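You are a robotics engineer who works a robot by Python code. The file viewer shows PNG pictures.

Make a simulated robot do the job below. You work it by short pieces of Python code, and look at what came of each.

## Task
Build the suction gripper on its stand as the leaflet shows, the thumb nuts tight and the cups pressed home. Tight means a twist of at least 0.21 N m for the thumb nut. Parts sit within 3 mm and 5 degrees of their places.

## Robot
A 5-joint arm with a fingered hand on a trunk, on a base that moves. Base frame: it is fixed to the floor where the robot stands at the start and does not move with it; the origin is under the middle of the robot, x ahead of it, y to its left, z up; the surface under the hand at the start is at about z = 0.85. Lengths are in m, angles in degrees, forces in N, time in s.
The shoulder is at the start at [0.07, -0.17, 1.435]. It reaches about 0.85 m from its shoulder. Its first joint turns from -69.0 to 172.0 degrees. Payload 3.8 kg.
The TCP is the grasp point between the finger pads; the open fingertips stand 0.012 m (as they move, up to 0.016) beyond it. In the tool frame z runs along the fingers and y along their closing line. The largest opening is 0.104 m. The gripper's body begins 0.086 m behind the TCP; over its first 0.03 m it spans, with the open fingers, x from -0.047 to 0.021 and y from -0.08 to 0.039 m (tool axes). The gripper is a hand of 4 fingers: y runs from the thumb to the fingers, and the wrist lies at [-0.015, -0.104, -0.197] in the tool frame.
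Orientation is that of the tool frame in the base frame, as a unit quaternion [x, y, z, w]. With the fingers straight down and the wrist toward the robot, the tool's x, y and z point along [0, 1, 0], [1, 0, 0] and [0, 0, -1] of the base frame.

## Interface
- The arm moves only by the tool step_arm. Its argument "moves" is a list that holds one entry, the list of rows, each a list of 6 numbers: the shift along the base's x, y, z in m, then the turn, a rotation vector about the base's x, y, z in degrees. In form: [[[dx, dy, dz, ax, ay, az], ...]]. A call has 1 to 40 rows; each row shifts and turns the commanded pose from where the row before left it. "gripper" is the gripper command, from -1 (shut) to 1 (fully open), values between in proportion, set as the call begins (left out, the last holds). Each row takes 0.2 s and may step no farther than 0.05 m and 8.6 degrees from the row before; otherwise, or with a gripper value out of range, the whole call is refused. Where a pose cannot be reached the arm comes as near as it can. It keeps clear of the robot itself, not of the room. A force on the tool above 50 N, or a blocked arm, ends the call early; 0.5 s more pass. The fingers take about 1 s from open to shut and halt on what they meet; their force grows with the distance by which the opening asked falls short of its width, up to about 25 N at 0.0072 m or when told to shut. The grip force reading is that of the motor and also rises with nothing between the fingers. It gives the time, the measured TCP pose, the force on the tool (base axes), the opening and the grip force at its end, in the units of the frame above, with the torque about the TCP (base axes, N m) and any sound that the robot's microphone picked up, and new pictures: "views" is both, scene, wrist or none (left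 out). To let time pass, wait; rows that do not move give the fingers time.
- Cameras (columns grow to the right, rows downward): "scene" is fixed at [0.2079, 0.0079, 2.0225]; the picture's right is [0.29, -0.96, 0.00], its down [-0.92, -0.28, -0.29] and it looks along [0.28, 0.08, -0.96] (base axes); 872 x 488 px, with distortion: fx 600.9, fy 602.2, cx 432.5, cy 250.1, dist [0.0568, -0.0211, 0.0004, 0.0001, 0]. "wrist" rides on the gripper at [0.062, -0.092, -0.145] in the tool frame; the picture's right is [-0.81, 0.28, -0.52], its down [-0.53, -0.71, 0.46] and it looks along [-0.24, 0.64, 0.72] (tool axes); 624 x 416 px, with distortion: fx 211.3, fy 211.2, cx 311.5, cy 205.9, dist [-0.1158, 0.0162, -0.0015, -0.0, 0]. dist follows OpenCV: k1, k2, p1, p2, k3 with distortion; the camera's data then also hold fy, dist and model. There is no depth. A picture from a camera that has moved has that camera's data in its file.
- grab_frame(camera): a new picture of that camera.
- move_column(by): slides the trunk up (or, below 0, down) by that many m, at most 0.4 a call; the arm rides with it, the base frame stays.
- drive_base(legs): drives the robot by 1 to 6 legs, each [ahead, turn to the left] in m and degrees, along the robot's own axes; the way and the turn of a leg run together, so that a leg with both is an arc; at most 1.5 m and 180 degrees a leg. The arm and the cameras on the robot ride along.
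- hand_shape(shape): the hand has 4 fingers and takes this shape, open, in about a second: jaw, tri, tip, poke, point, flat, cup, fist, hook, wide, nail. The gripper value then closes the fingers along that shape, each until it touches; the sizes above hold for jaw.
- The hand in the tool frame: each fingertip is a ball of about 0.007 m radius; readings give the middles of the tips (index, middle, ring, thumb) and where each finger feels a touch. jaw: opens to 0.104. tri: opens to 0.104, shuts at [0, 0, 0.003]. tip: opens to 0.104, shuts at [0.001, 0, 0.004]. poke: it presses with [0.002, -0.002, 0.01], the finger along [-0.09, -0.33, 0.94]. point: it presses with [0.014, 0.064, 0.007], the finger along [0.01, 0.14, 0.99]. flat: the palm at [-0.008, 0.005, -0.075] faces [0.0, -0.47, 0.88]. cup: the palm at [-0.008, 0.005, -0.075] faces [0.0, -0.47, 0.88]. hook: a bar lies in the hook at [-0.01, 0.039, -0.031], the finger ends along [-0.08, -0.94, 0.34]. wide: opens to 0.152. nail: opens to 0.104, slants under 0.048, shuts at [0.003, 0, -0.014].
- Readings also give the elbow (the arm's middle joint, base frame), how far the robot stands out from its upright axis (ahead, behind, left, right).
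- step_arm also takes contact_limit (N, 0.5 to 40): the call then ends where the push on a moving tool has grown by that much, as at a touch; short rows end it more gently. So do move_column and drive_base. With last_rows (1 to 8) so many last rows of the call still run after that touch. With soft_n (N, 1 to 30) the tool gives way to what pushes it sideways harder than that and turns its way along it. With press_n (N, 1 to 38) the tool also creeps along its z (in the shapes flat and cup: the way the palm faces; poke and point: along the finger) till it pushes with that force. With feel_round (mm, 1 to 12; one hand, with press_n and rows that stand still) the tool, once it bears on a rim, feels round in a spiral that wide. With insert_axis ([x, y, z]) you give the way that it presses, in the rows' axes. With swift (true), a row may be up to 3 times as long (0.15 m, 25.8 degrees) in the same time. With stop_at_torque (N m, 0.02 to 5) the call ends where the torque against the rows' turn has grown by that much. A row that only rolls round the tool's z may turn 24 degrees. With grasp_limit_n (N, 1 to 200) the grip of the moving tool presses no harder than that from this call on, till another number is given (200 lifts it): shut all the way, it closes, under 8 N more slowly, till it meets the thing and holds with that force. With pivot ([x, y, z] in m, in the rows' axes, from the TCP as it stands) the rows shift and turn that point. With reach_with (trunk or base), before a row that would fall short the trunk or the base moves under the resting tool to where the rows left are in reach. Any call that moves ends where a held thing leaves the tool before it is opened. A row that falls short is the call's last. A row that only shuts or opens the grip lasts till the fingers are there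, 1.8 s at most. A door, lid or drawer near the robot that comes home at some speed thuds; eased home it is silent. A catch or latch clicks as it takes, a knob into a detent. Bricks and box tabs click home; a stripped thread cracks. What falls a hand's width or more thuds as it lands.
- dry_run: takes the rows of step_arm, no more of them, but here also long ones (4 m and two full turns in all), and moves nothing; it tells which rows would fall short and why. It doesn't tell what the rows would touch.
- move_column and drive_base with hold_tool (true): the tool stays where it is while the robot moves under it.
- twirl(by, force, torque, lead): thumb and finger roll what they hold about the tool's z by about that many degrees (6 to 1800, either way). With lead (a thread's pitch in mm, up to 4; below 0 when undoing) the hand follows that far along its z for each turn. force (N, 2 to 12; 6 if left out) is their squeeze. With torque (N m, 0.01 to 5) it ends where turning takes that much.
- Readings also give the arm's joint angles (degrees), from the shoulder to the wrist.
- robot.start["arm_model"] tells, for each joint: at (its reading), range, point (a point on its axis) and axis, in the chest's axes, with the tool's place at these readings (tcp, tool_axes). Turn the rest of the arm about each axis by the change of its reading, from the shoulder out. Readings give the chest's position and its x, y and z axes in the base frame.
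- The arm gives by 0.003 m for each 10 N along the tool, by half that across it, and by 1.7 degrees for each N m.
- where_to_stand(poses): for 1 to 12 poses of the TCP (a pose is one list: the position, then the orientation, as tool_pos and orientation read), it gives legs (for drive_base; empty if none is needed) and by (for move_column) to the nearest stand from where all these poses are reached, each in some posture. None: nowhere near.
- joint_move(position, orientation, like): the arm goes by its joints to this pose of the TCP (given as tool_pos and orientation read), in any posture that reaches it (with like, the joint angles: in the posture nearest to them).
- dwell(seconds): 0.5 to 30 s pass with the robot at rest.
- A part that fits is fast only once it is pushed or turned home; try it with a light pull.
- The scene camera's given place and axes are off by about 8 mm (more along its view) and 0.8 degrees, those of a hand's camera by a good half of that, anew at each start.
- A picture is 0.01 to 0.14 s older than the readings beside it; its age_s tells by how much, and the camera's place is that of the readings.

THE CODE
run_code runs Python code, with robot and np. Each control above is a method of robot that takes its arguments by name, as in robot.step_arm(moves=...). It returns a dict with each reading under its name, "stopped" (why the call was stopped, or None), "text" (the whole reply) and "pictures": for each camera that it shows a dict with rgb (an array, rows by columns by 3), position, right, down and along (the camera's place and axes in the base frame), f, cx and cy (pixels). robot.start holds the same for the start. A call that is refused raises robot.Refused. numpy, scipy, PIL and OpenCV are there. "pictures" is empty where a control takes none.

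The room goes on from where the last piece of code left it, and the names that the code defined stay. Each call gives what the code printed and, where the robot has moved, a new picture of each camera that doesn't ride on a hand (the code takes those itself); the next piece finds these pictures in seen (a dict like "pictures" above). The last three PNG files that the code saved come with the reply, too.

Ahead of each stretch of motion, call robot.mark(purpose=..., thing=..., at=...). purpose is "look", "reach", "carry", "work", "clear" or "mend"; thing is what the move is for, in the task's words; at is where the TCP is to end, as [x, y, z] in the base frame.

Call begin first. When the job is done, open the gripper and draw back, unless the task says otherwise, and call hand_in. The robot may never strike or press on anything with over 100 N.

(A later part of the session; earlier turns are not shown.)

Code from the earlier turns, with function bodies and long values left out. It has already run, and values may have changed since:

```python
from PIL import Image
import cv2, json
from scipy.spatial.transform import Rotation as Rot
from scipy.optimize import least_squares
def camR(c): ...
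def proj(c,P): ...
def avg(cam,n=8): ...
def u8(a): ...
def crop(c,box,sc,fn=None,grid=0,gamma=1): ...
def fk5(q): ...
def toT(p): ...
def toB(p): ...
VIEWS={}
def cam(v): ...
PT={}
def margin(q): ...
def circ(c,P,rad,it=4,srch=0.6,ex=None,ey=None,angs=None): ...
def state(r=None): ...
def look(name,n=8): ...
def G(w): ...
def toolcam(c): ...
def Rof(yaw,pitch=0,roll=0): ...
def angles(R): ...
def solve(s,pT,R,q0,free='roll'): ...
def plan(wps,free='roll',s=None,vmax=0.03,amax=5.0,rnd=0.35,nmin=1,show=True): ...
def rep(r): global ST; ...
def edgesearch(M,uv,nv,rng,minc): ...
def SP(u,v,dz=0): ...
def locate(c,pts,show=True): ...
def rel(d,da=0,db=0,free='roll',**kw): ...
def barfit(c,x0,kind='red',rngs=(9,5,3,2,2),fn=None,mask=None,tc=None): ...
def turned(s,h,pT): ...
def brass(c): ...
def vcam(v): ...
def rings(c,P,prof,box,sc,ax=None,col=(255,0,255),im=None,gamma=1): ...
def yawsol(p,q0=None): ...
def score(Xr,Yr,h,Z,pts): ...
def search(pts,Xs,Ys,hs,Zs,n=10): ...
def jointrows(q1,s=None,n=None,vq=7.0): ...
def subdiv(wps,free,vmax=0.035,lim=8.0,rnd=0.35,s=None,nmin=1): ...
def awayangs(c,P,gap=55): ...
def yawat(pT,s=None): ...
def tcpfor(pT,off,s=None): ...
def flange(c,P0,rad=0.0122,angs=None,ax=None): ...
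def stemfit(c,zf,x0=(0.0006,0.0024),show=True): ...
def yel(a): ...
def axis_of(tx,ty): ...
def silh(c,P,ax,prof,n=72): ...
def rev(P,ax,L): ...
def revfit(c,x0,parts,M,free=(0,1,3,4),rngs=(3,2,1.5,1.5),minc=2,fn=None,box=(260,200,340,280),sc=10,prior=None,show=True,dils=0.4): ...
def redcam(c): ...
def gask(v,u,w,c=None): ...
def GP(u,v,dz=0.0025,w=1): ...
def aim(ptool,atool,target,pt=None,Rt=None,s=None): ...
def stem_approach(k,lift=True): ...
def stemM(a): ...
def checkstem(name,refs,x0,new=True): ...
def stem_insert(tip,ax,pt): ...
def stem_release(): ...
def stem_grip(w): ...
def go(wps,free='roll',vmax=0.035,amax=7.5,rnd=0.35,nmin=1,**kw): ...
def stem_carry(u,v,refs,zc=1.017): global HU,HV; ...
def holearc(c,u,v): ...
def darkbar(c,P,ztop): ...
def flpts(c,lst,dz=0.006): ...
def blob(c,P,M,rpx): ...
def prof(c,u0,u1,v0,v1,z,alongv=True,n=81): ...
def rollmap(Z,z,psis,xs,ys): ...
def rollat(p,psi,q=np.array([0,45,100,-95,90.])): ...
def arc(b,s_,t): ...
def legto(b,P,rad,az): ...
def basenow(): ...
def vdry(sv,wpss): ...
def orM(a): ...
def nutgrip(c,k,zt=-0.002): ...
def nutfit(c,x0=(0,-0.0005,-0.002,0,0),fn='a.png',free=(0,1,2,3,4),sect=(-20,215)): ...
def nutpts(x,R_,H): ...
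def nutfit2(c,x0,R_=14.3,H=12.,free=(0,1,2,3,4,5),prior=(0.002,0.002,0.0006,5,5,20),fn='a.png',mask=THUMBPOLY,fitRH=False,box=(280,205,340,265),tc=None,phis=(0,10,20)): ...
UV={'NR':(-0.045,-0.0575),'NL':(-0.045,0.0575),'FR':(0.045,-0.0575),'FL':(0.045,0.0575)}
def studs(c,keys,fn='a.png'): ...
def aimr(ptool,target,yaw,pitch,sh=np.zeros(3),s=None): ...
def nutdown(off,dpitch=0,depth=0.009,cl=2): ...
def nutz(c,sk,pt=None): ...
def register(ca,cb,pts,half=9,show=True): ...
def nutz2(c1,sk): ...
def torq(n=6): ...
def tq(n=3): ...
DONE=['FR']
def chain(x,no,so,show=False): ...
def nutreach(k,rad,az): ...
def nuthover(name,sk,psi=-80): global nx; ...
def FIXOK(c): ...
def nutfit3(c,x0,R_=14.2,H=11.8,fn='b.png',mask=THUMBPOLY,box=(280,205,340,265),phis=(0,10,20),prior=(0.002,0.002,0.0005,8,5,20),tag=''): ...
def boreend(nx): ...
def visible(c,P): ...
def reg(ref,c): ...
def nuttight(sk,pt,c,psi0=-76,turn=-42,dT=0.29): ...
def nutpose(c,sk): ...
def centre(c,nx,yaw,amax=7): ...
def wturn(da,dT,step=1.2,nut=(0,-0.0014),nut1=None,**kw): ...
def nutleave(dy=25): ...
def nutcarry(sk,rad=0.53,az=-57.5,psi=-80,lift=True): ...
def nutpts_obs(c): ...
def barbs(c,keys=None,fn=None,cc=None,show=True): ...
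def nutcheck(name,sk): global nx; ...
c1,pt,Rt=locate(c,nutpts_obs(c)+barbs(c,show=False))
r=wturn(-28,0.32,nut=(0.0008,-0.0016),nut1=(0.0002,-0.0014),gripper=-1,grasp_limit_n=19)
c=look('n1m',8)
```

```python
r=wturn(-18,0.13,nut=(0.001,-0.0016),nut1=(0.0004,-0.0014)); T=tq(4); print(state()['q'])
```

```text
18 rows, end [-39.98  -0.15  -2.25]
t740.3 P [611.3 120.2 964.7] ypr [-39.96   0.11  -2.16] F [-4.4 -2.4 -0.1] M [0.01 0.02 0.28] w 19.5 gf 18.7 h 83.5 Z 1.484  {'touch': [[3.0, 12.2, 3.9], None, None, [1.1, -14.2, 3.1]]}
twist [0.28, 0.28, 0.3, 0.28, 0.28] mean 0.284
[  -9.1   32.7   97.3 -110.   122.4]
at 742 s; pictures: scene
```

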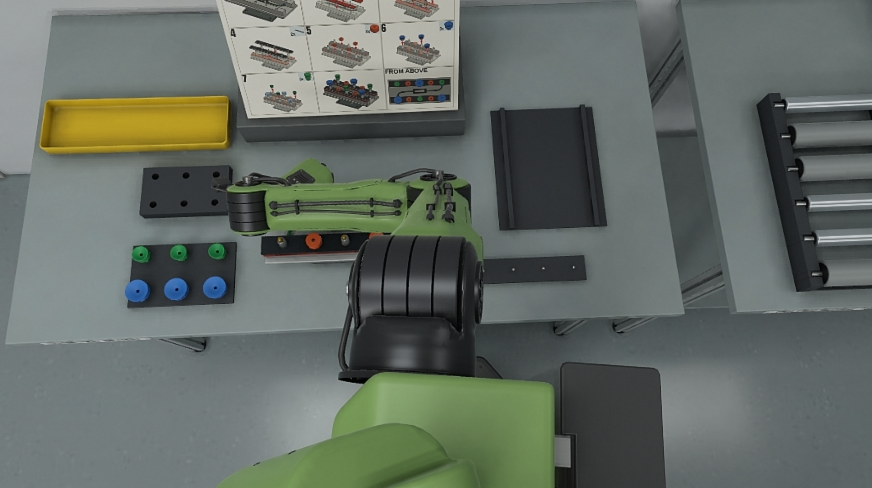

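```python
DONE.append('FL')
P=toT(state()['p']); robot.mark(purpose='clear',thing='thumb nut',at=toB([P[0]-0.02,P[1],1.015]).tolist())
r=rep(robot.step_arm(moves=[[[0]*6]],gripper=G(0.044)))
CUP={k:toT(np.array(PT[k])) for k in ('g1','g2','g3','u1','u2','u3')}; print(CUP)
res=[]
for k,v in VIEWS.items():
    if v['f']>400: continue
    cc=vcam(k)
    for n in CUP:
        P=toB(CUP[n]); X=camR(cc)@(P-cc['position'])
        if X[2]>0.02 and np.hypot(X[0],X[1])/X[2]<1.8:
            uv=proj(cc,P)
            if 25<uv[0]<600 and 25<uv[1]<390 and visible(v,CUP[n]): res.append((round(np.linalg.norm(X),3),k,n,uv.round(0),round(np.degrees(np.arccos(abs((P-cc['position'])[2])/np.linalg.norm(X))))))
for col,fn in (('g','a.png'),('u','b.png')):
    rr=sorted([t for t in res if t[2][0]==col],key=lambda t:-(t[4]-100*t[0])); ims=[]; last=[]
    for d,k,n,uv,a in rr:
        if any(n==n_ and np.abs(uv-u_).max()<12 for n_,u_ in last): continue
        last.append((n,uv)); h=24 if col=='g' else 30
        o=crop(VIEWS[k],(uv[0]-h,uv[1]-h,uv[0]+h,uv[1]+h),180/h,gamma=0.65); cv2.putText(o,'%s %s %d %.2f'%(k,n,a,d),(2,14),0,0.5,(255,255,0),1); ims.append(o[:355,:355])
        if len(ims)==12: break
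    while len(ims)%4: ims.append(ims[0]*0)
    Image.fromarray(np.vstack([np.hstack(ims[i:i+4]) for i in range(0,len(ims),4)])).save(fn)
```

```text
t744.7 P [611.  119.7 964.7] ypr [-39.87   0.02  -2.13] F [0.2 0.  0.3] M [ 0.02 -0.01  0.  ] w 42.7 gf 0.1 h 83.5 Z 1.484  {'mean force': [-0.29, 0.01, -0.09]}
{'g1': array([0.5347, 0.4673, 0.8782]), 'g2': array([0.5336, 0.3948, 0.8784]), 'g3': array([0.5335, 0.3231, 0.8783]), 'u1': array([0.4627, 0.4676, 0.8789]), 'u2': array([0.4619, 0.3956, 0.8789]), 'u3': array([0.4614, 0.3237, 0.8789])}
at 745 s; pictures: scene, a.png, b.png
```

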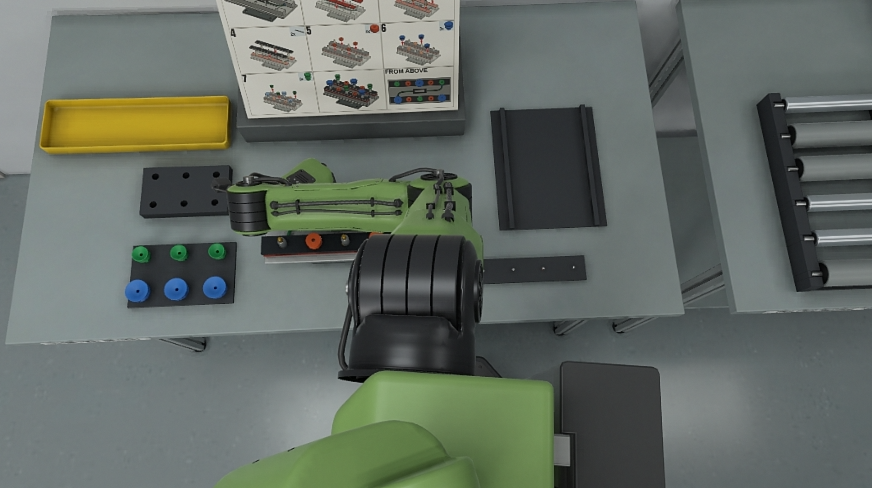

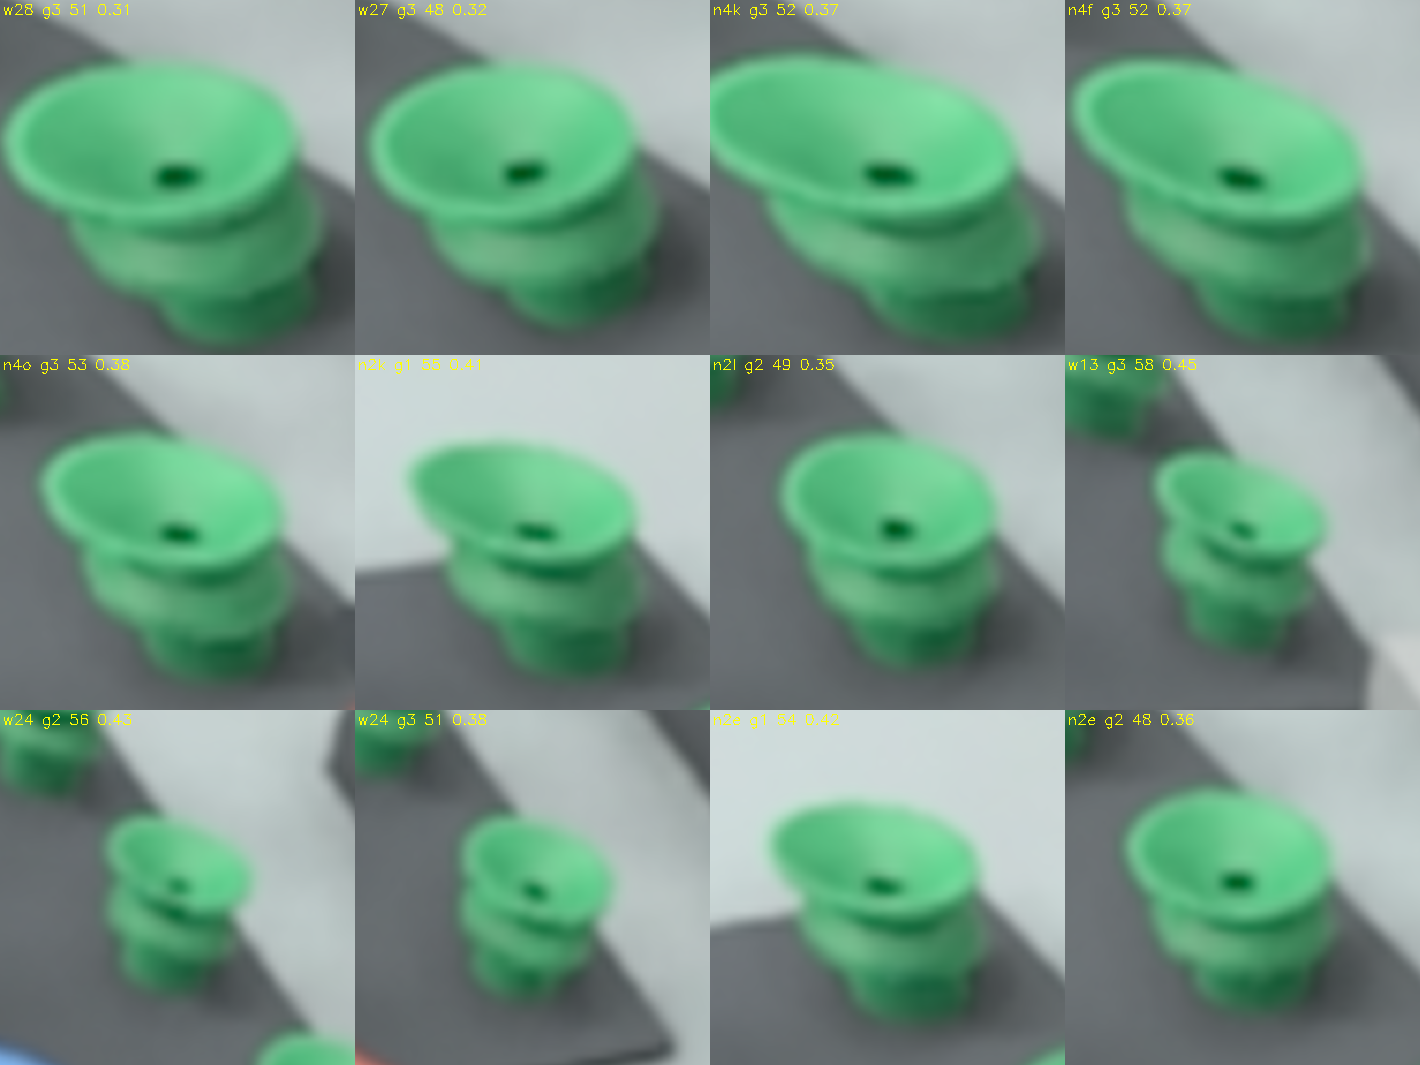

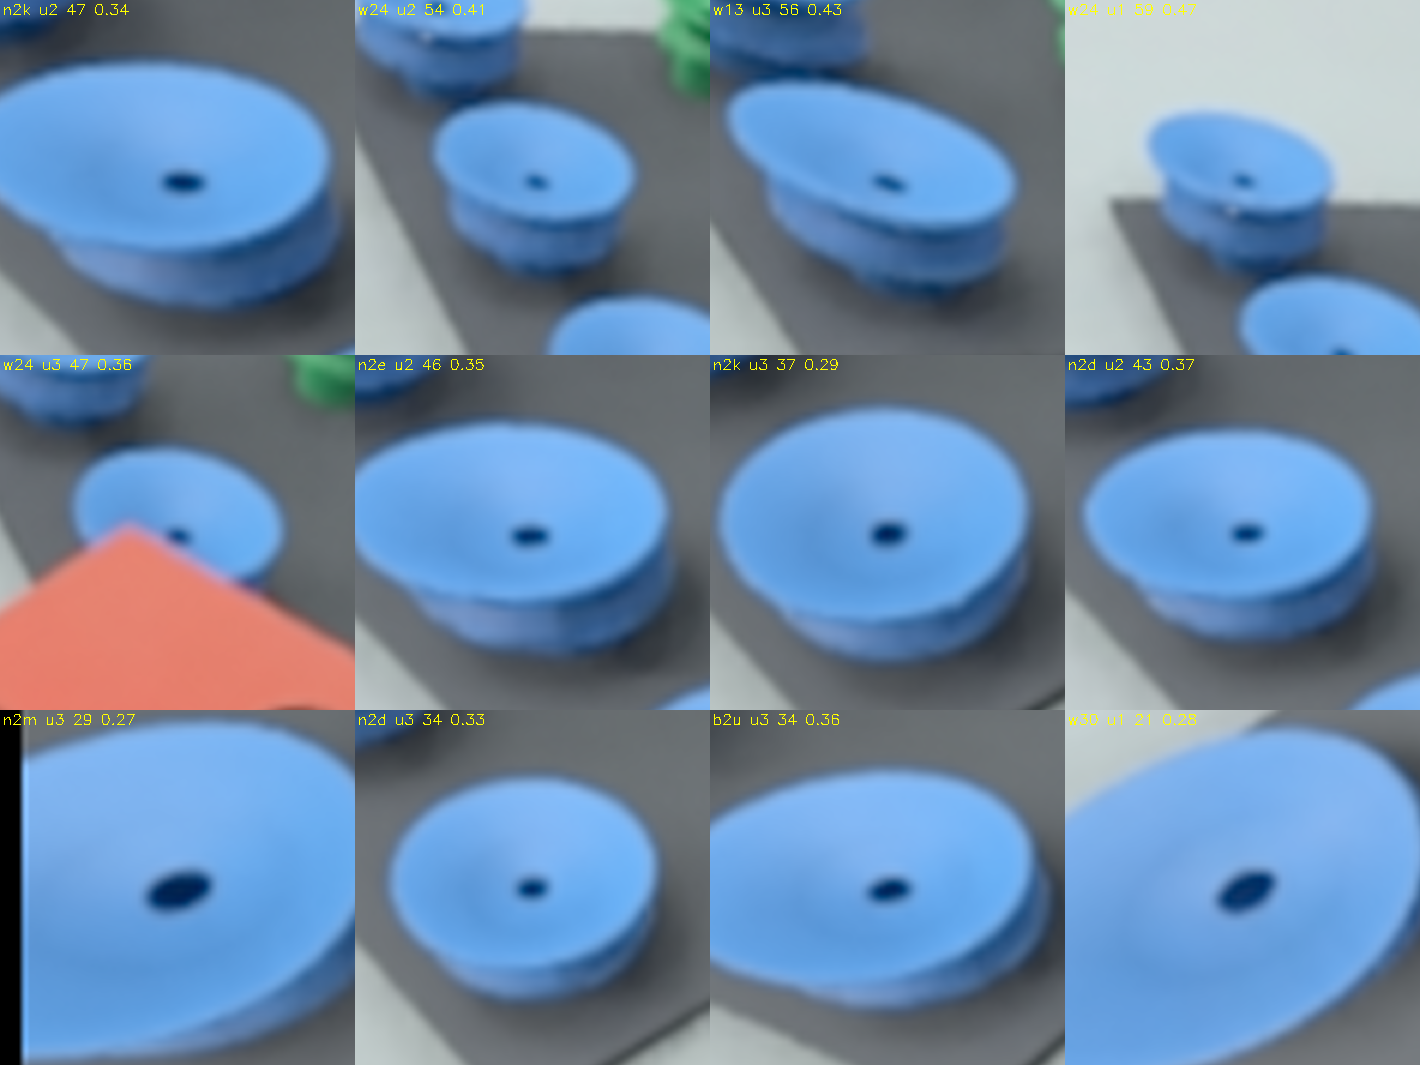

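```python
def grM(a): a=a.astype(float); return 255*(a[...,1]-0.5*(a[...,0]+a[...,2]))/(a.max(-1)+25)
def blM(a): a=a.astype(float); return 255*(a[...,2]-a[...,0])/(a.max(-1)+25)
def ringpts(P,ax,r_,s_,th):
    e1=np.cross([0,1.,0],ax); e1/=np.linalg.norm(e1); e2=np.cross(ax,e1); return P+1e-3*(s_*ax+r_*(np.cos(th)[:,None]*e1+np.sin(th)[:,None]*e2))
TH72=np.linspace(0,2*np.pi,72,endpoint=False)
def outline(cc,P,ax,prof,cyl=()):
    """ring points on the outer outline: (ring, angle) with picture normals"""
    U=[proj(cc,ringpts(P,ax,r_,s_,TH72)) for r_,s_ in prof]; polys=[u.astype(np.float32) for u in U]+[cv2.convexHull(np.vstack([U[i],U[j]]).astype(np.float32))[:,0] for i,j in cyl]
    sel=[];uv=[];nv=[]
    for i,u in enumerate(U):
        t=np.roll(u,-1,0)-np.roll(u,1,0); n=np.c_[t[:,1],-t[:,0]]; n/=np.linalg.norm(n,axis=1,keepdims=True); n*=np.sign(((u-u.mean(0))*n).sum(1))[:,None]
        for k in range(72):
            q=u[k]+n[k]*0.6
            if all(cv2.pointPolygonTest(pl,(float(q[0]),float(q[1])),True)<-0.35 for pl in polys): sel.append((i,k)); uv.append(u[k]); nv.append(n[k])
    return np.array(sel),np.array(uv),np.array(nv)
def proffit(obs,prof,Mf,free,cyl):
    prof=np.array(prof,float); up=np.array([0,0,1.]); offs=np.zeros((len(obs),2))
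    for rng in (3,2,1.5):
        D=[]
        for j,(k,n) in enumerate(obs):
            cc=vcam(k) if isinstance(k,str) else k; P=toB([*CUP[n][:2],0.85]); Ph=toB(CUP[n])
            Pc,r_,e=circ(cc,Ph,0.0025,srch=0.8); P=P+(Pc-Ph)*(e<0.35)
            sel,uv,nv=outline(cc,P,up,prof,cyl); off,ok=edgesearch(Mf(cc['rgb']),uv,nv,rng,12); D.append((cc,P,sel[ok],(uv+nv*off[:,None])[ok],nv[ok]))
        def f(y):
            pr=prof.copy(); pr[free]=y; out=[]
            for cc,P,sel,tg,nv in D:
                U=np.array([proj(cc,ringpts(P,up,r_,s_,TH72)) for r_,s_ in pr]); out.append(((U[sel[:,0],sel[:,1]]-tg)*nv).sum(1))
            return np.r_[np.concatenate(out),(y-prof[free])*0.1]
        s=least_squares(f,prof[free],loss='cauchy',f_scale=0.3); prof[free]=s.x
    print(prof.round(1).tolist(),np.median(np.abs(s.fun)).round(2)); ims=[]
    for (cc,P,sel,tg,nv),(k,n) in zip(D,obs):
        uv=proj(cc,P+[0,0,0.022]); box=(uv[0]-28,uv[1]-28,uv[0]+28,uv[1]+28); ims.append(rings(cc,P,prof,box,7,gamma=0.65)[:390,:390])
    return prof,np.hstack(ims[:4])
fr=np.ones((4,2),bool); fr[3]=False
gp,im1=proffit([('w28','g3'),('n2k','g1'),('w13','g3'),('n2l','g2'),('w27','g3'),('n4o','g3'),('w24','g2'),('w24','g3'),('n2e','g2'),('n2d','g3'),('n2d','g1'),('n1d','g3')],[(15,33),(13,18),(8.5,4),(8.5,12)],grM,fr,[(2,3)])
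bp,im2=proffit([('w24','u2'),('w24','u1'),('n2k','u3'),('n2d','u2'),('w13','u3'),('n2e','u2'),('n2d','u3')],[(22,33),(18.5,19),(8.5,4),(8.5,12)],blM,fr,[(2,3)])
Image.fromarray(np.vstack([im1,im2])).save('a.png')
```

```text
[[16.4, 33.7], [14.5, 18.1], [10.2, 7.0], [8.5, 12.0]] 0.31
[[22.6, 36.2], [19.8, 18.2], [11.8, 8.7], [8.5, 12.0]] 0.28
at 745 s; pictures: a.png
```

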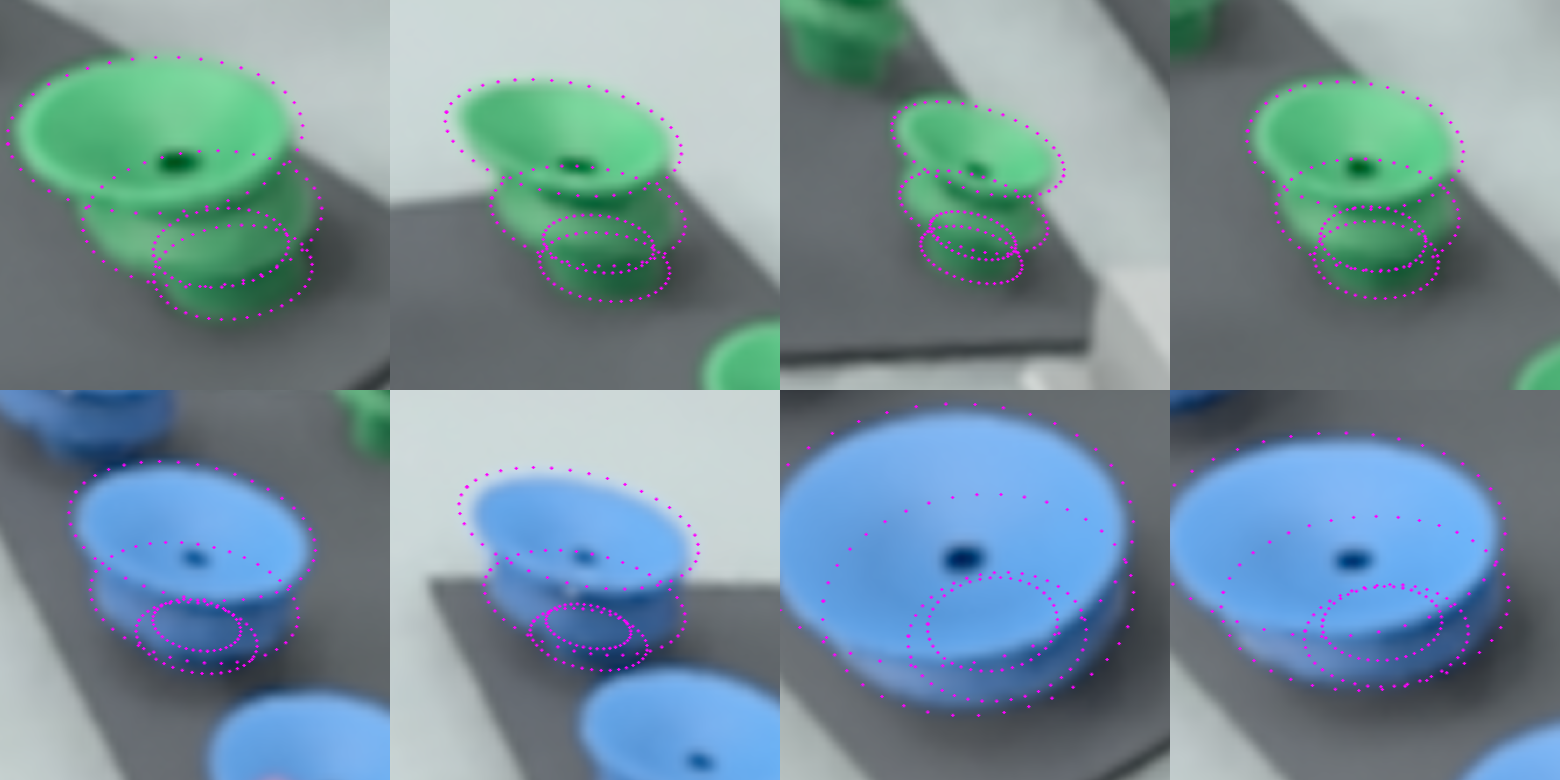

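```python
print('upright hand: psi-az, q2, margin by radius and azimuth')
for z in (0.879,0.996,1.04):
  print('z',z)
  for rad in (0.42,0.47,0.52,0.57,0.62):
    line=''
    for az in (-5,-10,-15,-25,-35,-42,-47,-52):
        p=[rad*np.cos(np.radians(az)),rad*np.sin(np.radians(az)),z-1.484]; q,psi=yawsol(p)
        line+=' |%d: '%az+('   --   ' if q is None else '%3.0f %3.0f %2.0f'%(psi,q[1],margin(q)))
    print(rad,line)
```

```text
upright hand: psi-az, q2, margin by radius and azimuth
z 0.879
0.42  |-5:  16 -14  9 |-10:  11 -10 13 |-15:   6  -6 17 |-25:  -3   3 26 |-35: -11  12 35 |-42: -14  19 38 |-47: -15  24 34 |-52: -15  29 29
0.47  |-5:  16 -12 11 |-10:  10  -8 15 |-15:   5  -4 19 |-25:  -6   5 28 |-35: -15  15 38 |-42: -20  21 44 |-47: -23  26 40 |-52: -23  31 34
0.52  |-5:  15 -10 13 |-10:   9  -6 17 |-15:   3  -2 21 |-25:  -9   7 30 |-35: -20  16 39 |-42: -27  23 46 |-47: -31  28 46 |-52: -33  33 41
0.57  |-5:  14  -9 14 |-10:   7  -5 18 |-15:   1  -1 22 |-25: -12   8 31 |-35: -25  18 41 |-42: -33  24 47 |-47: -39  29 52 |-52: -44  33 48
0.62  |-5:  13  -8 15 |-10:   6  -4 19 |-15:  -1   1 24 |-25: -15   9 32 |-35: -29  18 41 |-42: -39  25 48 |-47: -46  29 52 |-52: -54  33 56
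z 0.996
0.42  |-5:  22 -18  5 |-10:  15 -13 10 |-15:   8  -8 15 |-25:  -4   4 22 |-35: -14  18 19 |-42: -19  28 17 |-47: -19  38 17 |-52:  -2  57 14
0.47  |-5:  21 -15  8 |-10:  13 -10 13 |-15:   6  -5 18 |-25:  -8   7 28 |-35: -21  20 24 |-42: -29  30 22 |-47: -33  38 21 |-52: -29  51 21
0.52  |-5:  19 -13 10 |-10:  11  -8 15 |-15:   3  -2 21 |-25: -12   9 32 |-35: -27  22 32 |-42: -38  31 29 |-47: -47  37 28 |-52: -59  42 27
0.57  |-5:  17 -11 12 |-10:   9  -6 17 |-15:   1  -1 22 |-25: -15  10 33 |-35: -32  22 40 |-42: -46  31 38 |-47: -59  36 36 |-52: -82  38 24
0.62  |-5:  15  -9 14 |-10:   7  -4 19 |-15:  -1   1 24 |-25: -18  11 34 |-35: -36  23 45 |-42: -52  31 40 |-47: -67  35 34 |-52: -97  37 19
z 1.04
0.42  |-5:  25 -19  4 |-10:  17 -14  9 |-15:   9  -8 15 |-25:  -5   5 14 |-35: -17  20 10 |-42: -23  32  9 |-47: -24  45  8 |-52:    --   
0.47  |-5:  23 -16  7 |-10:  15 -11 12 |-15:   7  -5 18 |-25:  -9   8 21 |-35: -24  22 17 |-42: -35  33 15 |-47: -43  40 13 |-52: -52  48 12
0.52  |-5:  21 -14  9 |-10:  12  -8 15 |-15:   4  -3 20 |-25: -13  10 29 |-35: -31  23 24 |-42: -45  32 22 |-47: -59  38 21 |-52: -86  38  9
0.57  |-5:  18 -12 11 |-10:  10  -6 17 |-15:   1  -1 22 |-25: -16  11 34 |-35: -36  24 33 |-42: -53  32 28 |-47: -71  37 20 |-52:    --   
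0.62  |-5:  16 -10 13 |-10:   8  -5 18 |-15:  -1   1 24 |-25: -19  12 35 |-35: -40  24 35 |-42: -58  32 29 |-47: -78  36 20 |-52:    --
at 745 s; pictures: none, as the robot has not moved
```

```python
s=state(); P=toT(s['p']); y=angles(s['R'])[0]
def two(b,tg):
    def f(x):
        e=arc(arc(b,x[0],x[1]),x[2],tg[2]-b[2]-x[1]); return np.r_[(e[:2]-tg[:2])*1000,(x[1]-27)*0.01]
    x=least_squares(f,[0.35,27,-0.03]).x; return [[x[0],x[1]],[x[2],tg[2]-b[2]-x[1]]],arc(b,x[0],x[1])
legs,mid=two(basenow(),np.array([0.06,0.21,28.7])); print(legs,mid)
r=go([[P[0],P[1],P[2]+0.025,y+9,0],[P[0]-0.035,P[1],1.03,y+62,0]],vmax=0.025,amax=8); assert not r['stopped']
robot.mark(purpose='reach',thing='blue cup',at=toB([*CUP['u3'][:2],0.8775]).tolist())
r=rep(robot.hand_shape(shape='tri'))
c=look('n1u',8); Image.fromarray(u8(c['rgb'])).resize((1248,832)).save('b.png')
```

```text
[[np.float64(0.3940080156409293), np.float64(27.0)], [np.float64(-0.07402233404937267), np.float64(-81.77314483237865)]] [  0.0837   0.2736 110.4731]
t747.7 P [ 576.7  121.  1029.7] ypr [21.47 -0.11 -2.43] F [ 0.3 -0.3 -0.3] M [ 0.06 -0.01  0.01] w 42.4 gf 0.0 h 83.5 Z 1.484  
t748.6 P [ 576.7  121.3 1029.7] ypr [21.47 -0.07 -2.45] F [-0.5  0.3  0. ] M [-0.02 -0.   -0.04] w 96.2 gf 0.1 h 83.5 Z 1.484
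at 749 s; pictures: scene, b.png
```

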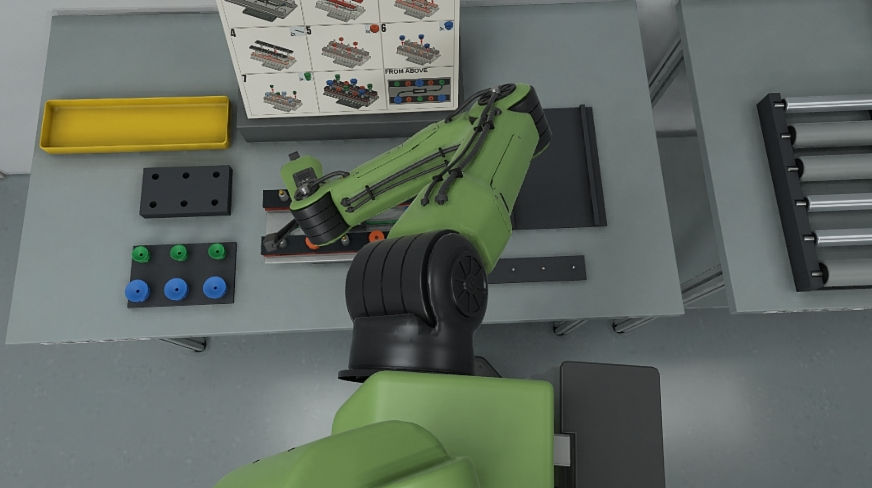

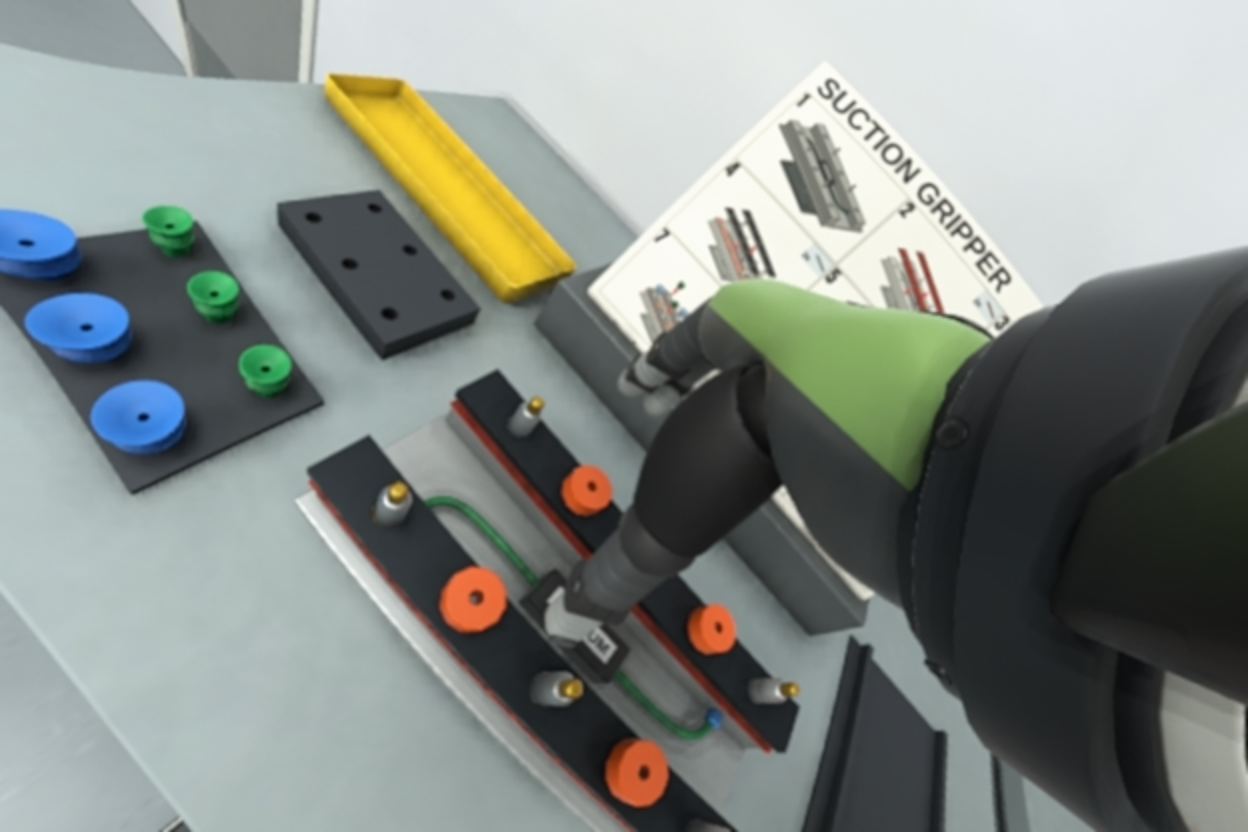

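```python
def two(b,tg,t1):
    def f(x):
        e=arc(arc(b,x[0],t1),x[1],tg[2]-b[2]-t1); return (e[:2]-tg[:2])*1000
    x=least_squares(f,[0.35,-0.03]).x; return [[float(x[0]),t1],[float(x[1]),float(tg[2]-b[2]-t1)]],arc(b,x[0],t1)
legs,mid=two(basenow(),np.array([0.06,0.21,45.]),36); print(legs,mid)
ZC=0.8775
robot.mark(purpose='reach',thing='blue cup',at=toB([*CUP['u1'][:2],ZC]).tolist())
r=rep(robot.drive_base(legs=legs)); assert not r['stopped']
print(basenow())
SC=avg('scene',8); cs=cam(SC)
y=yawat([*CUP['u1'][:2],0.91]); print(y)
rows,e=plan([[0.49,0.40,1.0,y-12,0],[*CUP['u1'][:2],0.945,y,0],[*CUP['u1'][:2],0.915,y,0]])
```

```text
[[0.3529234830645464, 36], [-0.017704770401672766, -74.47314483237865]] [  0.0622   0.2263 119.4731]
t754.4 P [ 556.3  119.9 1029. ] ypr [-16.67   0.09  -2.44] F [-0.5  1.1 -0.5] M [-0.   -0.04 -0.01] w 98.1 gf 0.0 h 45.3 Z 1.483  
[ 0.0612  0.2102 45.2547]
52.742407810221586
Traceback (most recent call last):
  File "code182", line 12, in <module>
    rows,e=plan([[0.49,0.40,1.0,y-12,0],[*CUP['u1'][:2],0.945,y,0],[*CUP['u1'][:2],0.915,y,0]])
           ~~~~^^^^^^^^^^^^^^^^^^^^^^^^^^^^^^^^^^^^^^^^^^^^^^^^^^^^^^^^^^^^^^^^^^^^^^^^^^^^^^^^
  File "code27", line 23, in plan
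    if free=='roll': q,a=solve(s,w[:3],Rof(w[3],w[4],roll),q,'roll'); roll+=a
                         ~~~~~^^^^^^^^^^^^^^^^^^^^^^^^^^^^^^^^^^^^^^
  File "code26", line 29, in solve
    assert e<0.05,('ik',pT,e)
           ^^^^^^
AssertionError: ('ik', array([0.4726, 0.443 , 0.965 ]), np.float64(2.1298169226742654))
at 754 s; pictures: scene
```

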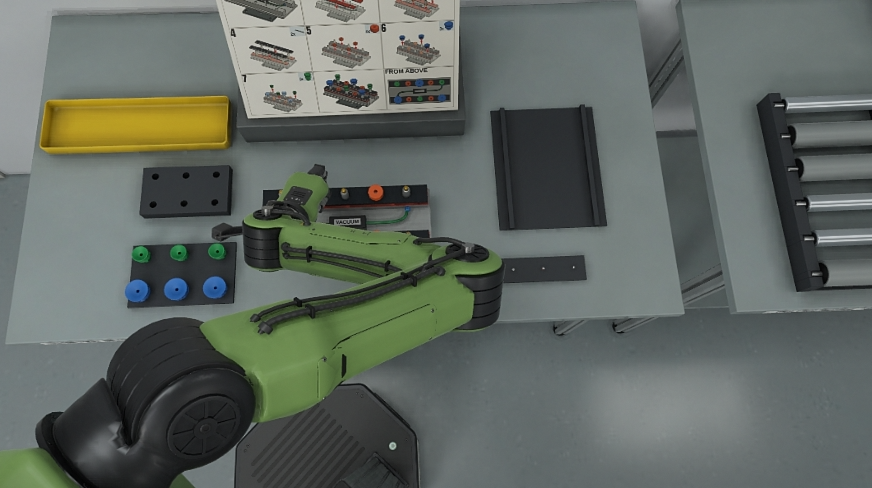

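```python
def qup(P,s=None,pitch=0,roll=0):
    s=s or state(); q,psi=yawsol(s['C'].T@(toB(P)-s['cp']))
    if pitch or roll: q,_=solve(s,P,Rof(psi+s['h'],pitch,roll),q,'yaw')
    return q
def jpath(Qs,s=None,vmax=0.035,lim=7.5,show=True):
    """rows through joint waypoints (corners rounded)"""
    from scipy.spatial.transform import Slerp
    s=s or state(); Q=np.array([s['q']]+list(Qs))
    for it in range(3):
        if len(Q)>2: Q=np.vstack([Q[:1]]+[np.array([0.75*a+0.25*b,0.25*a+0.75*b]) for a,b in zip(Q[:-1],Q[1:])]+[Q[-1:]])
    F=np.vstack([np.linspace(a,b,max(2,int(np.abs(b-a).max()/0.5)),endpoint=False) for a,b in zip(Q[:-1],Q[1:])]+[Q[-1:]])
    K=[fk5(q) for q in F]; Ps=np.array([s['cp']+s['C']@k[0] for k in K]); Rs=Rot.from_matrix(np.array([s['C']@k[1] for k in K]))
    S=np.r_[0,np.cumsum(np.maximum(np.linalg.norm(np.diff(Ps,axis=0),axis=1)/vmax,np.degrees((Rs[1:]*Rs[:-1].inv()).magnitude())/lim)+1e-9)]
    n=int(np.ceil(S[-1]))+2; v=np.minimum(1,np.minimum(np.arange(1,n+1),np.arange(n,0,-1))/2.5); t=np.r_[0,np.minimum(np.cumsum(v)/v.sum()*S[-1],S[-1])]
    Pn=np.array([np.interp(t,S,Ps[:,k]) for k in range(3)]).T; Rn=Slerp(S,Rs)(t)
    if show:
        for p,R in zip(Pn,Rn): print('  ',toT(p).round(3),np.round(angles(R.as_matrix()),0))
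    assert min(margin(q) for q in F)>2 and F[:,1].min()>-9.5,(F[:,1].min())
    return np.c_[np.diff(Pn,axis=0),(Rn[1:]*Rn[:-1].inv()).as_rotvec(degrees=True)].tolist()
def jgo(Qs,vmax=0.035,lim=7.5,show=False,**kw):
    rows=jpath(Qs,None,vmax,lim,show); d=robot.dry_run(moves=[rows]); assert 'would fall short' not in d, d['text']
    r=rep(robot.step_arm(moves=[rows],**kw)); assert not any(k.startswith('out of reach') for k in r),'fell short'; return r
rows=jpath([qup([0.52,0.28,1.03]),qup([*CUP['u1'][:2],0.96]),qup([*CUP['u1'][:2],0.915])]); print(robot.dry_run(moves=[rows])['text'][:200])
```

```text
   [0.556 0.12  1.029] [-17.   0.  -2.]
   [0.552 0.13  1.026] [-14.  -0.  -1.]
   [0.544 0.152 1.022] [-9. -1.  0.]
   [0.536 0.182 1.019] [-2. -1.  1.]
   [0.53  0.212 1.018] [ 6. -1.  2.]
   [0.524 0.244 1.016] [13. -0.  2.]
   [0.519 0.276 1.009] [20. -0.  2.]
   [0.514 0.308 1.001] [26. -0.  2.]
   [0.507 0.338 0.99 ] [32. -0.  2.]
   [0.499 0.368 0.978] [37. -0.  2.]
   [0.489 0.398 0.968] [42. -0.  2.]
   [0.478 0.428 0.96 ] [47.  0.  1.]
   [0.467 0.458 0.949] [52.  0.  0.]
   [0.463 0.468 0.928] [53.  0.  0.]
   [0.463 0.468 0.915] [53.  0. -0.]
every row is in reach
fingertips at the last pose, as now bent (base frame): [[0.289, 0.653, 0.912], [0.307, 0.648, 0.911], [0.302, 0.581, 0.97], [0.262, 0.539, 0.914]]
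at 754 s; pictures: scene
```

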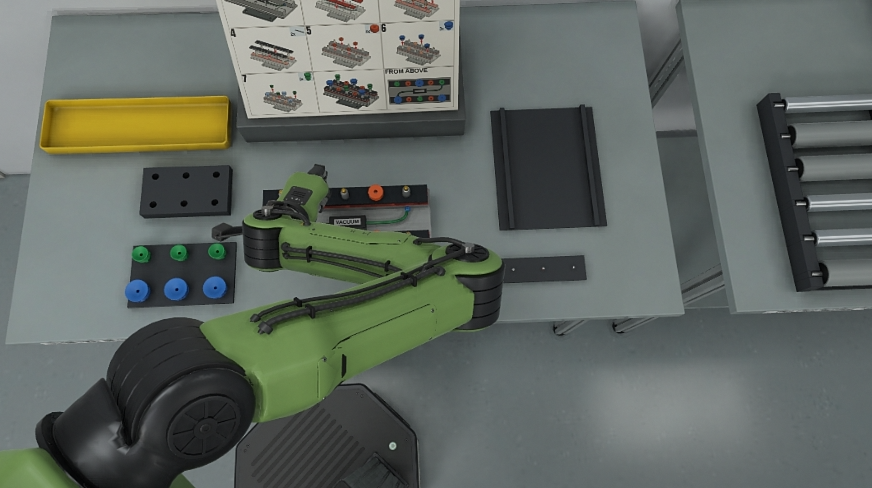

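```python
r=jgo([qup([0.52,0.28,1.03]),qup([*CUP['u1'][:2],0.96]),qup([*CUP['u1'][:2],0.912])],gripper=G(0.054)); assert not r['stopped']; print(r['fingertips'])
c=look('u1h',8); cc=cam(c); Image.fromarray(u8(c['rgb'])).resize((1248,832)).save('b.png')
P,r_,e=circ(cc,toB(CUP['u1']),0.0025,srch=0.8); print((toT(P)*1e3).round(1),r_,e)
box=(250,195,340,285); Image.fromarray(rings(cc,toB([*toT(P)[:2],0.85]),[(21,35.5),(18.5,18.5),(2.5,28.9)],box,12,gamma=0.7)).save('a.png')
```

```text
t757.6 P [461.1 468.  912.9] ypr [52.89  0.09  0.21] F [ 0.3 -1.2  0.1] M [0.03 0.03 0.01] w 53.1 gf 0.0 h 45.3 Z 1.484  
[[0.009, 0.0345, 0.0045], [-0.0088, 0.0342, 0.0039], [-0.0245, -0.0071, -0.0566], [-0.0005, -0.0346, 0.0034]]
[463.2 467.8 878.9] 0.0024575254324190094 0.028284261695030465
at 758 s; pictures: scene, b.png, a.png
```

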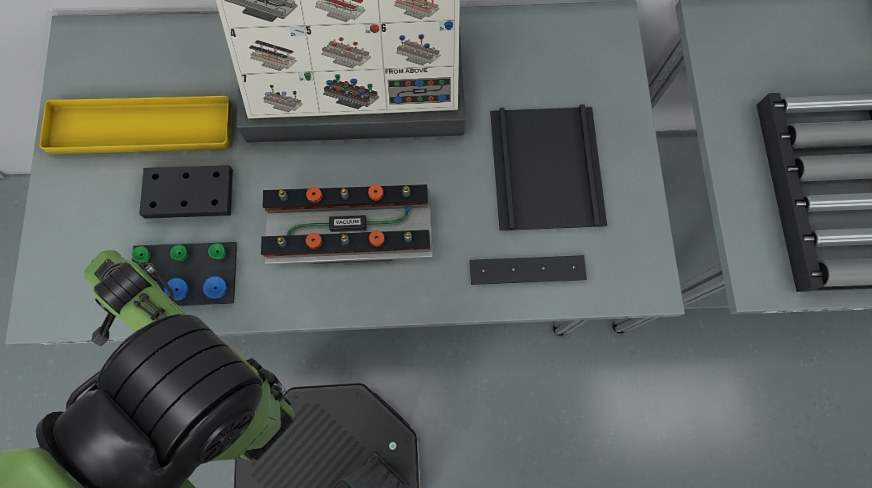

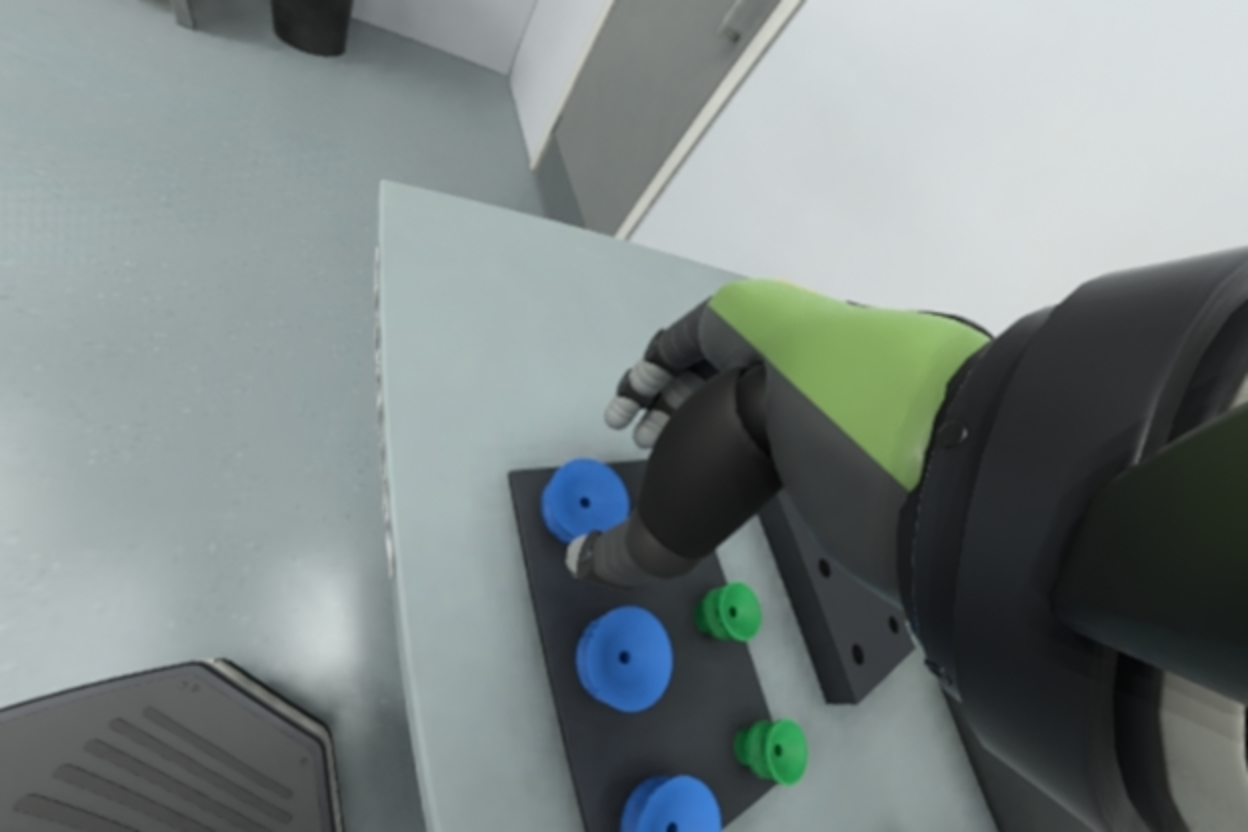

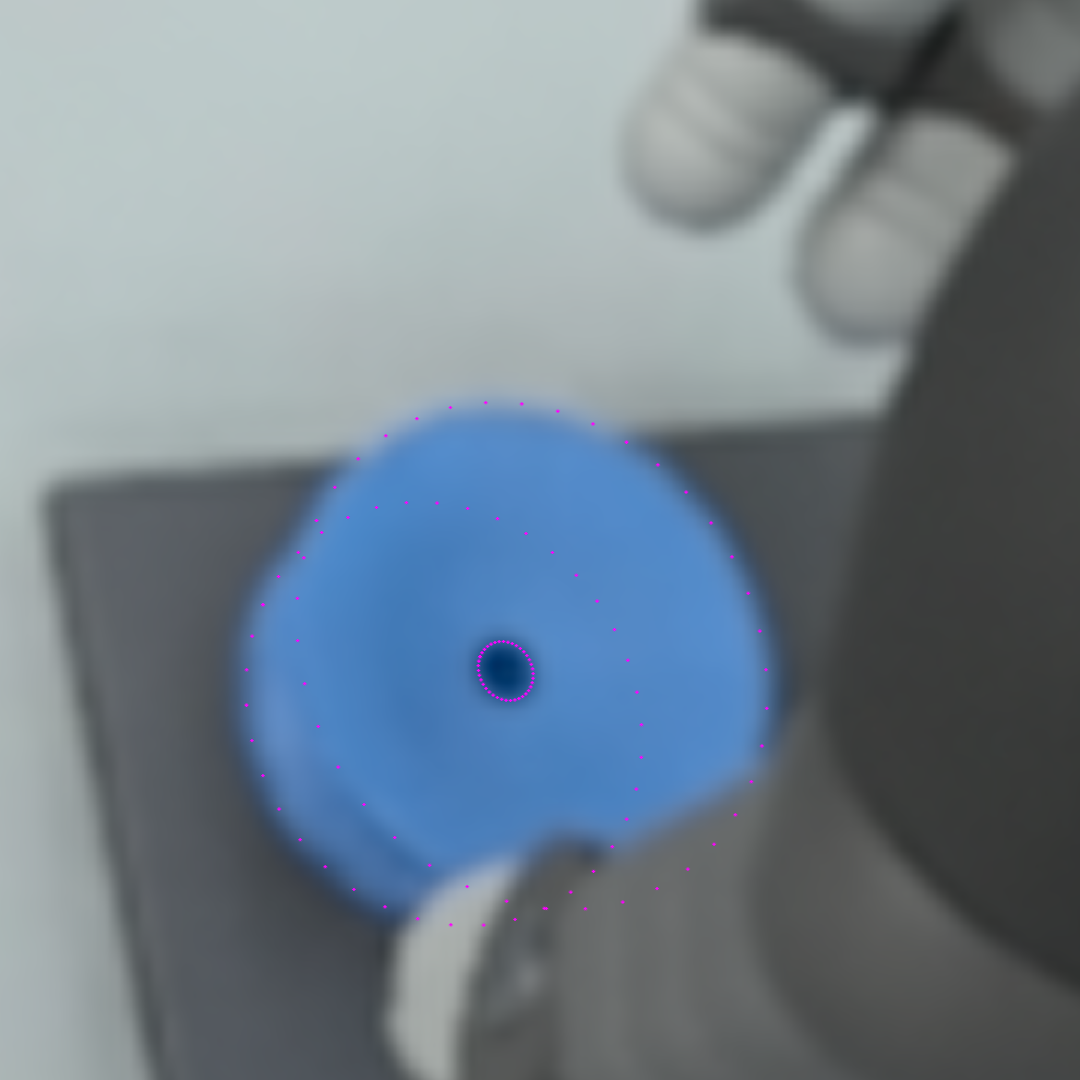

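```python
def blD(a): a=a.astype(float); return a[...,2]-a[...,0]
def grD(a): a=a.astype(float); return a[...,1]-0.5*(a[...,0]+a[...,2])
CPROF={'u':np.array([(21.,-6.3),(18.5,10.6)]),'g':np.array([(15.,-5.7),(13.3,9.8)])}
def handmask(c,kind):
    """pixels of the hand in front of the cup: grey, inside the hand's corner of the picture"""
    mk=np.zeros(c['rgb'].shape[:2],np.uint8); cv2.fillPoly(mk,[np.array([(278,300),(281,268),(288,250),(300,244),(316,240),(318,228),(324,210),(345,180),(400,180),(400,300)],np.int32)],1); return mk
def cupfit(c,x0,kind,tc=None,free=(0,1,2,3,4),prior=(0.003,0.003,0.001,8,8),fitprof=False,mk=None,fn='a.png',sc=10,tag='',rngs=(4,3,2,1.5)):
    tc=tc or toolcam(c); rgb=c['rgb'].astype(float); M=(blD if kind=='u' else grD)(rgb); Mh=-rgb[...,2 if kind=='u' else 1]; prof=CPROF[kind].copy(); x0=np.array(x0,float); x=x0.copy(); free=list(free); prior=np.array(prior)
    mk=handmask(c,kind) if mk is None else mk; dil=np.zeros(2); th=TH72[::3]
    def pts(x,prof,sel):
        ax=axis_of(*x[3:5]); U=np.array([proj(tc,ringpts(x[:3],ax,r_,s_,TH72)) for r_,s_ in prof]); return np.vstack([U[sel[:,0],sel[:,1]],proj(tc,ringpts(x[:3],ax,2.45,0,th))])
    for rng in rngs:
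        ax=axis_of(*x[3:5]); sel,uv,nv=outline(tc,x[:3],ax,prof); off,ok=edgesearch(M,uv,nv,rng,5)
        uh=proj(tc,ringpts(x[:3],ax,2.45,0,th)); nh=uh-proj(tc,x[:3]); nh/=np.linalg.norm(nh,axis=1,keepdims=True)
        u0=proj(tc,x[:3]); yy,xx=np.mgrid[int(u0[1])-5:int(u0[1])+7,int(u0[0])-5:int(u0[0])+7]; w=Mh[yy,xx]*(mk[yy,xx]==0)-300*(mk[yy,xx]>0); w=np.maximum(w-(0.5*(w.max()+np.median(w[mk[yy,xx]==0]))),0); uc=np.array([(w*xx).sum(),(w*yy).sum()])/w.sum()
        oh,kh=edgesearch(Mh,uh+(uc-u0),nh,1.5,4)
        tg=np.vstack([uv+nv*off[:,None],uh+(uc-u0)+nh*oh[:,None]]); N=np.vstack([nv,nh]); ok=np.r_[ok,kh]; hh=np.r_[np.zeros(len(uv)),np.ones(len(uh))]
        ii=tg.round().astype(int); ok&=mk[np.clip(ii[:,1],0,mk.shape[0]-1),np.clip(ii[:,0],0,mk.shape[1]-1)]==0
        def f(y):
            xx=x.copy(); xx[free]=y[:len(free)]; pr=y[-4:].reshape(2,2) if fitprof else prof
            return np.r_[(((pts(xx,pr,sel)-tg)*N).sum(1)+y[len(free)]*(1-hh)+y[len(free)+1]*hh)[ok],y[len(free)]*(20 if fitprof else 2),y[len(free)+1]*0.5,((xx-x0)/prior)[free]*0.15,(y[-4:]-CPROF[kind].ravel())*0.05]
        s=least_squares(f,np.r_[x[free],dil,prof.ravel()],x_scale=np.r_[np.array([1e-3,1e-3,1e-3,1,1])[free],np.full(6,0.5)],loss='cauchy',f_scale=0.3); x[free]=s.x[:len(free)]; dil=s.x[len(free):len(free)+2]
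        if fitprof: prof=s.x[-4:].reshape(2,2).copy()
    print(tag,'cup hole',(x[:3]*1e3).round(2),'tilt',x[3:5].round(1),'dil',dil.round(2),'n %d med %.2f'%(ok.sum(),np.median(np.abs(s.fun))),prof.round(2).tolist() if fitprof else '')
    if fn:
        u0=proj(tc,x[:3]); box=(u0[0]-36,u0[1]-36,u0[0]+36,u0[1]+36); im=crop(c,box,sc,gamma=0.7)
        for (u,v),o in zip(pts(x,prof,sel),ok): cv2.circle(im,(int((u-box[0])*sc*16),int((v-box[1])*sc*16)),24,(255,0,255) if o else (0,200,255),-1,cv2.LINE_AA,4)
        Image.fromarray(np.hstack([crop(c,box,sc,gamma=0.7),im])).save(fn)
    return x
def intool(c,P): return c['tR'].T@(toB(P)-c['tp'])
def uptilt(c): a=c['tR'].T@np.array([0,0,-1.]); return np.degrees(np.arctan2(a[:2],a[2]))
z=np.zeros((416,624),np.uint8); m1=z.copy(); cv2.fillPoly(m1,[np.array([(278,300),(281,270),(292,263),(304,262),(314,255),(320,240),(400,180),(400,300)],np.int32)],1)
cupfit(c,np.r_[intool(c,CUP['u1']),uptilt(c)],'u',free=(0,1),fitprof=True,mk=m1)
cupfit(c,np.r_[intool(c,CUP['u2']),uptilt(c)],'u',free=(0,1),fitprof=True,mk=z,fn=None)
cupfit(c,np.r_[intool(c,CUP['g2']),uptilt(c)],'g',free=(0,1),fitprof=True,mk=z,fn='b.png')
for k in('n1u','n2d'):
  for n in('u3','g3'): cupfit(VIEWS[k],np.r_[intool(VIEWS[k],CUP[n]),uptilt(VIEWS[k])],n[0],free=(0,1),fitprof=True,mk=z,fn=None,tag=k+n)
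```

```text
cup hole [-1.89  1.27 34.23] tilt [-0.1  0.2] dil [ 0.   -0.01] n 80 med 0.08 [[20.86, -6.83], [19.14, 9.61]]
 cup hole [-44.95 -56.71  34.35] tilt [-0.1  0.2] dil [0.   0.05] n 107 med 0.07 [[21.3, -6.56], [18.91, 10.26]]
 cup hole [-103.28  -13.4    34.68] tilt [-0.1  0.2] dil [ 0.   -0.05] n 112 med 0.11 [[15.18, -6.0], [13.52, 9.32]]
n1uu3 cup hole [230.39 -39.21 149.33] tilt [ 0.1 -2.5] dil [ 0.  -0.1] n 104 med 0.05 [[21.26, -6.6], [18.7, 10.51]]
n1ug3 cup hole [203.99  27.78 152.85] tilt [ 0.1 -2.5] dil [ 0.   -0.24] n 113 med 0.08 [[15.4, -6.38], [13.17, 11.9]]
n2du3 cup hole [209.79 -16.45 133.81] tilt [-0.1 -3.5] dil [ 0.   -0.16] n 105 med 0.09 [[21.29, -6.28], [18.75, 10.44]]
n2dg3 cup hole [191.66  53.05 138.66] tilt [-0.1 -3.5] dil [ 0.   -0.19] n 110 med 0.15 [[15.25, -6.21], [12.35, 13.37]]
at 758 s; pictures: a.png, b.png
```

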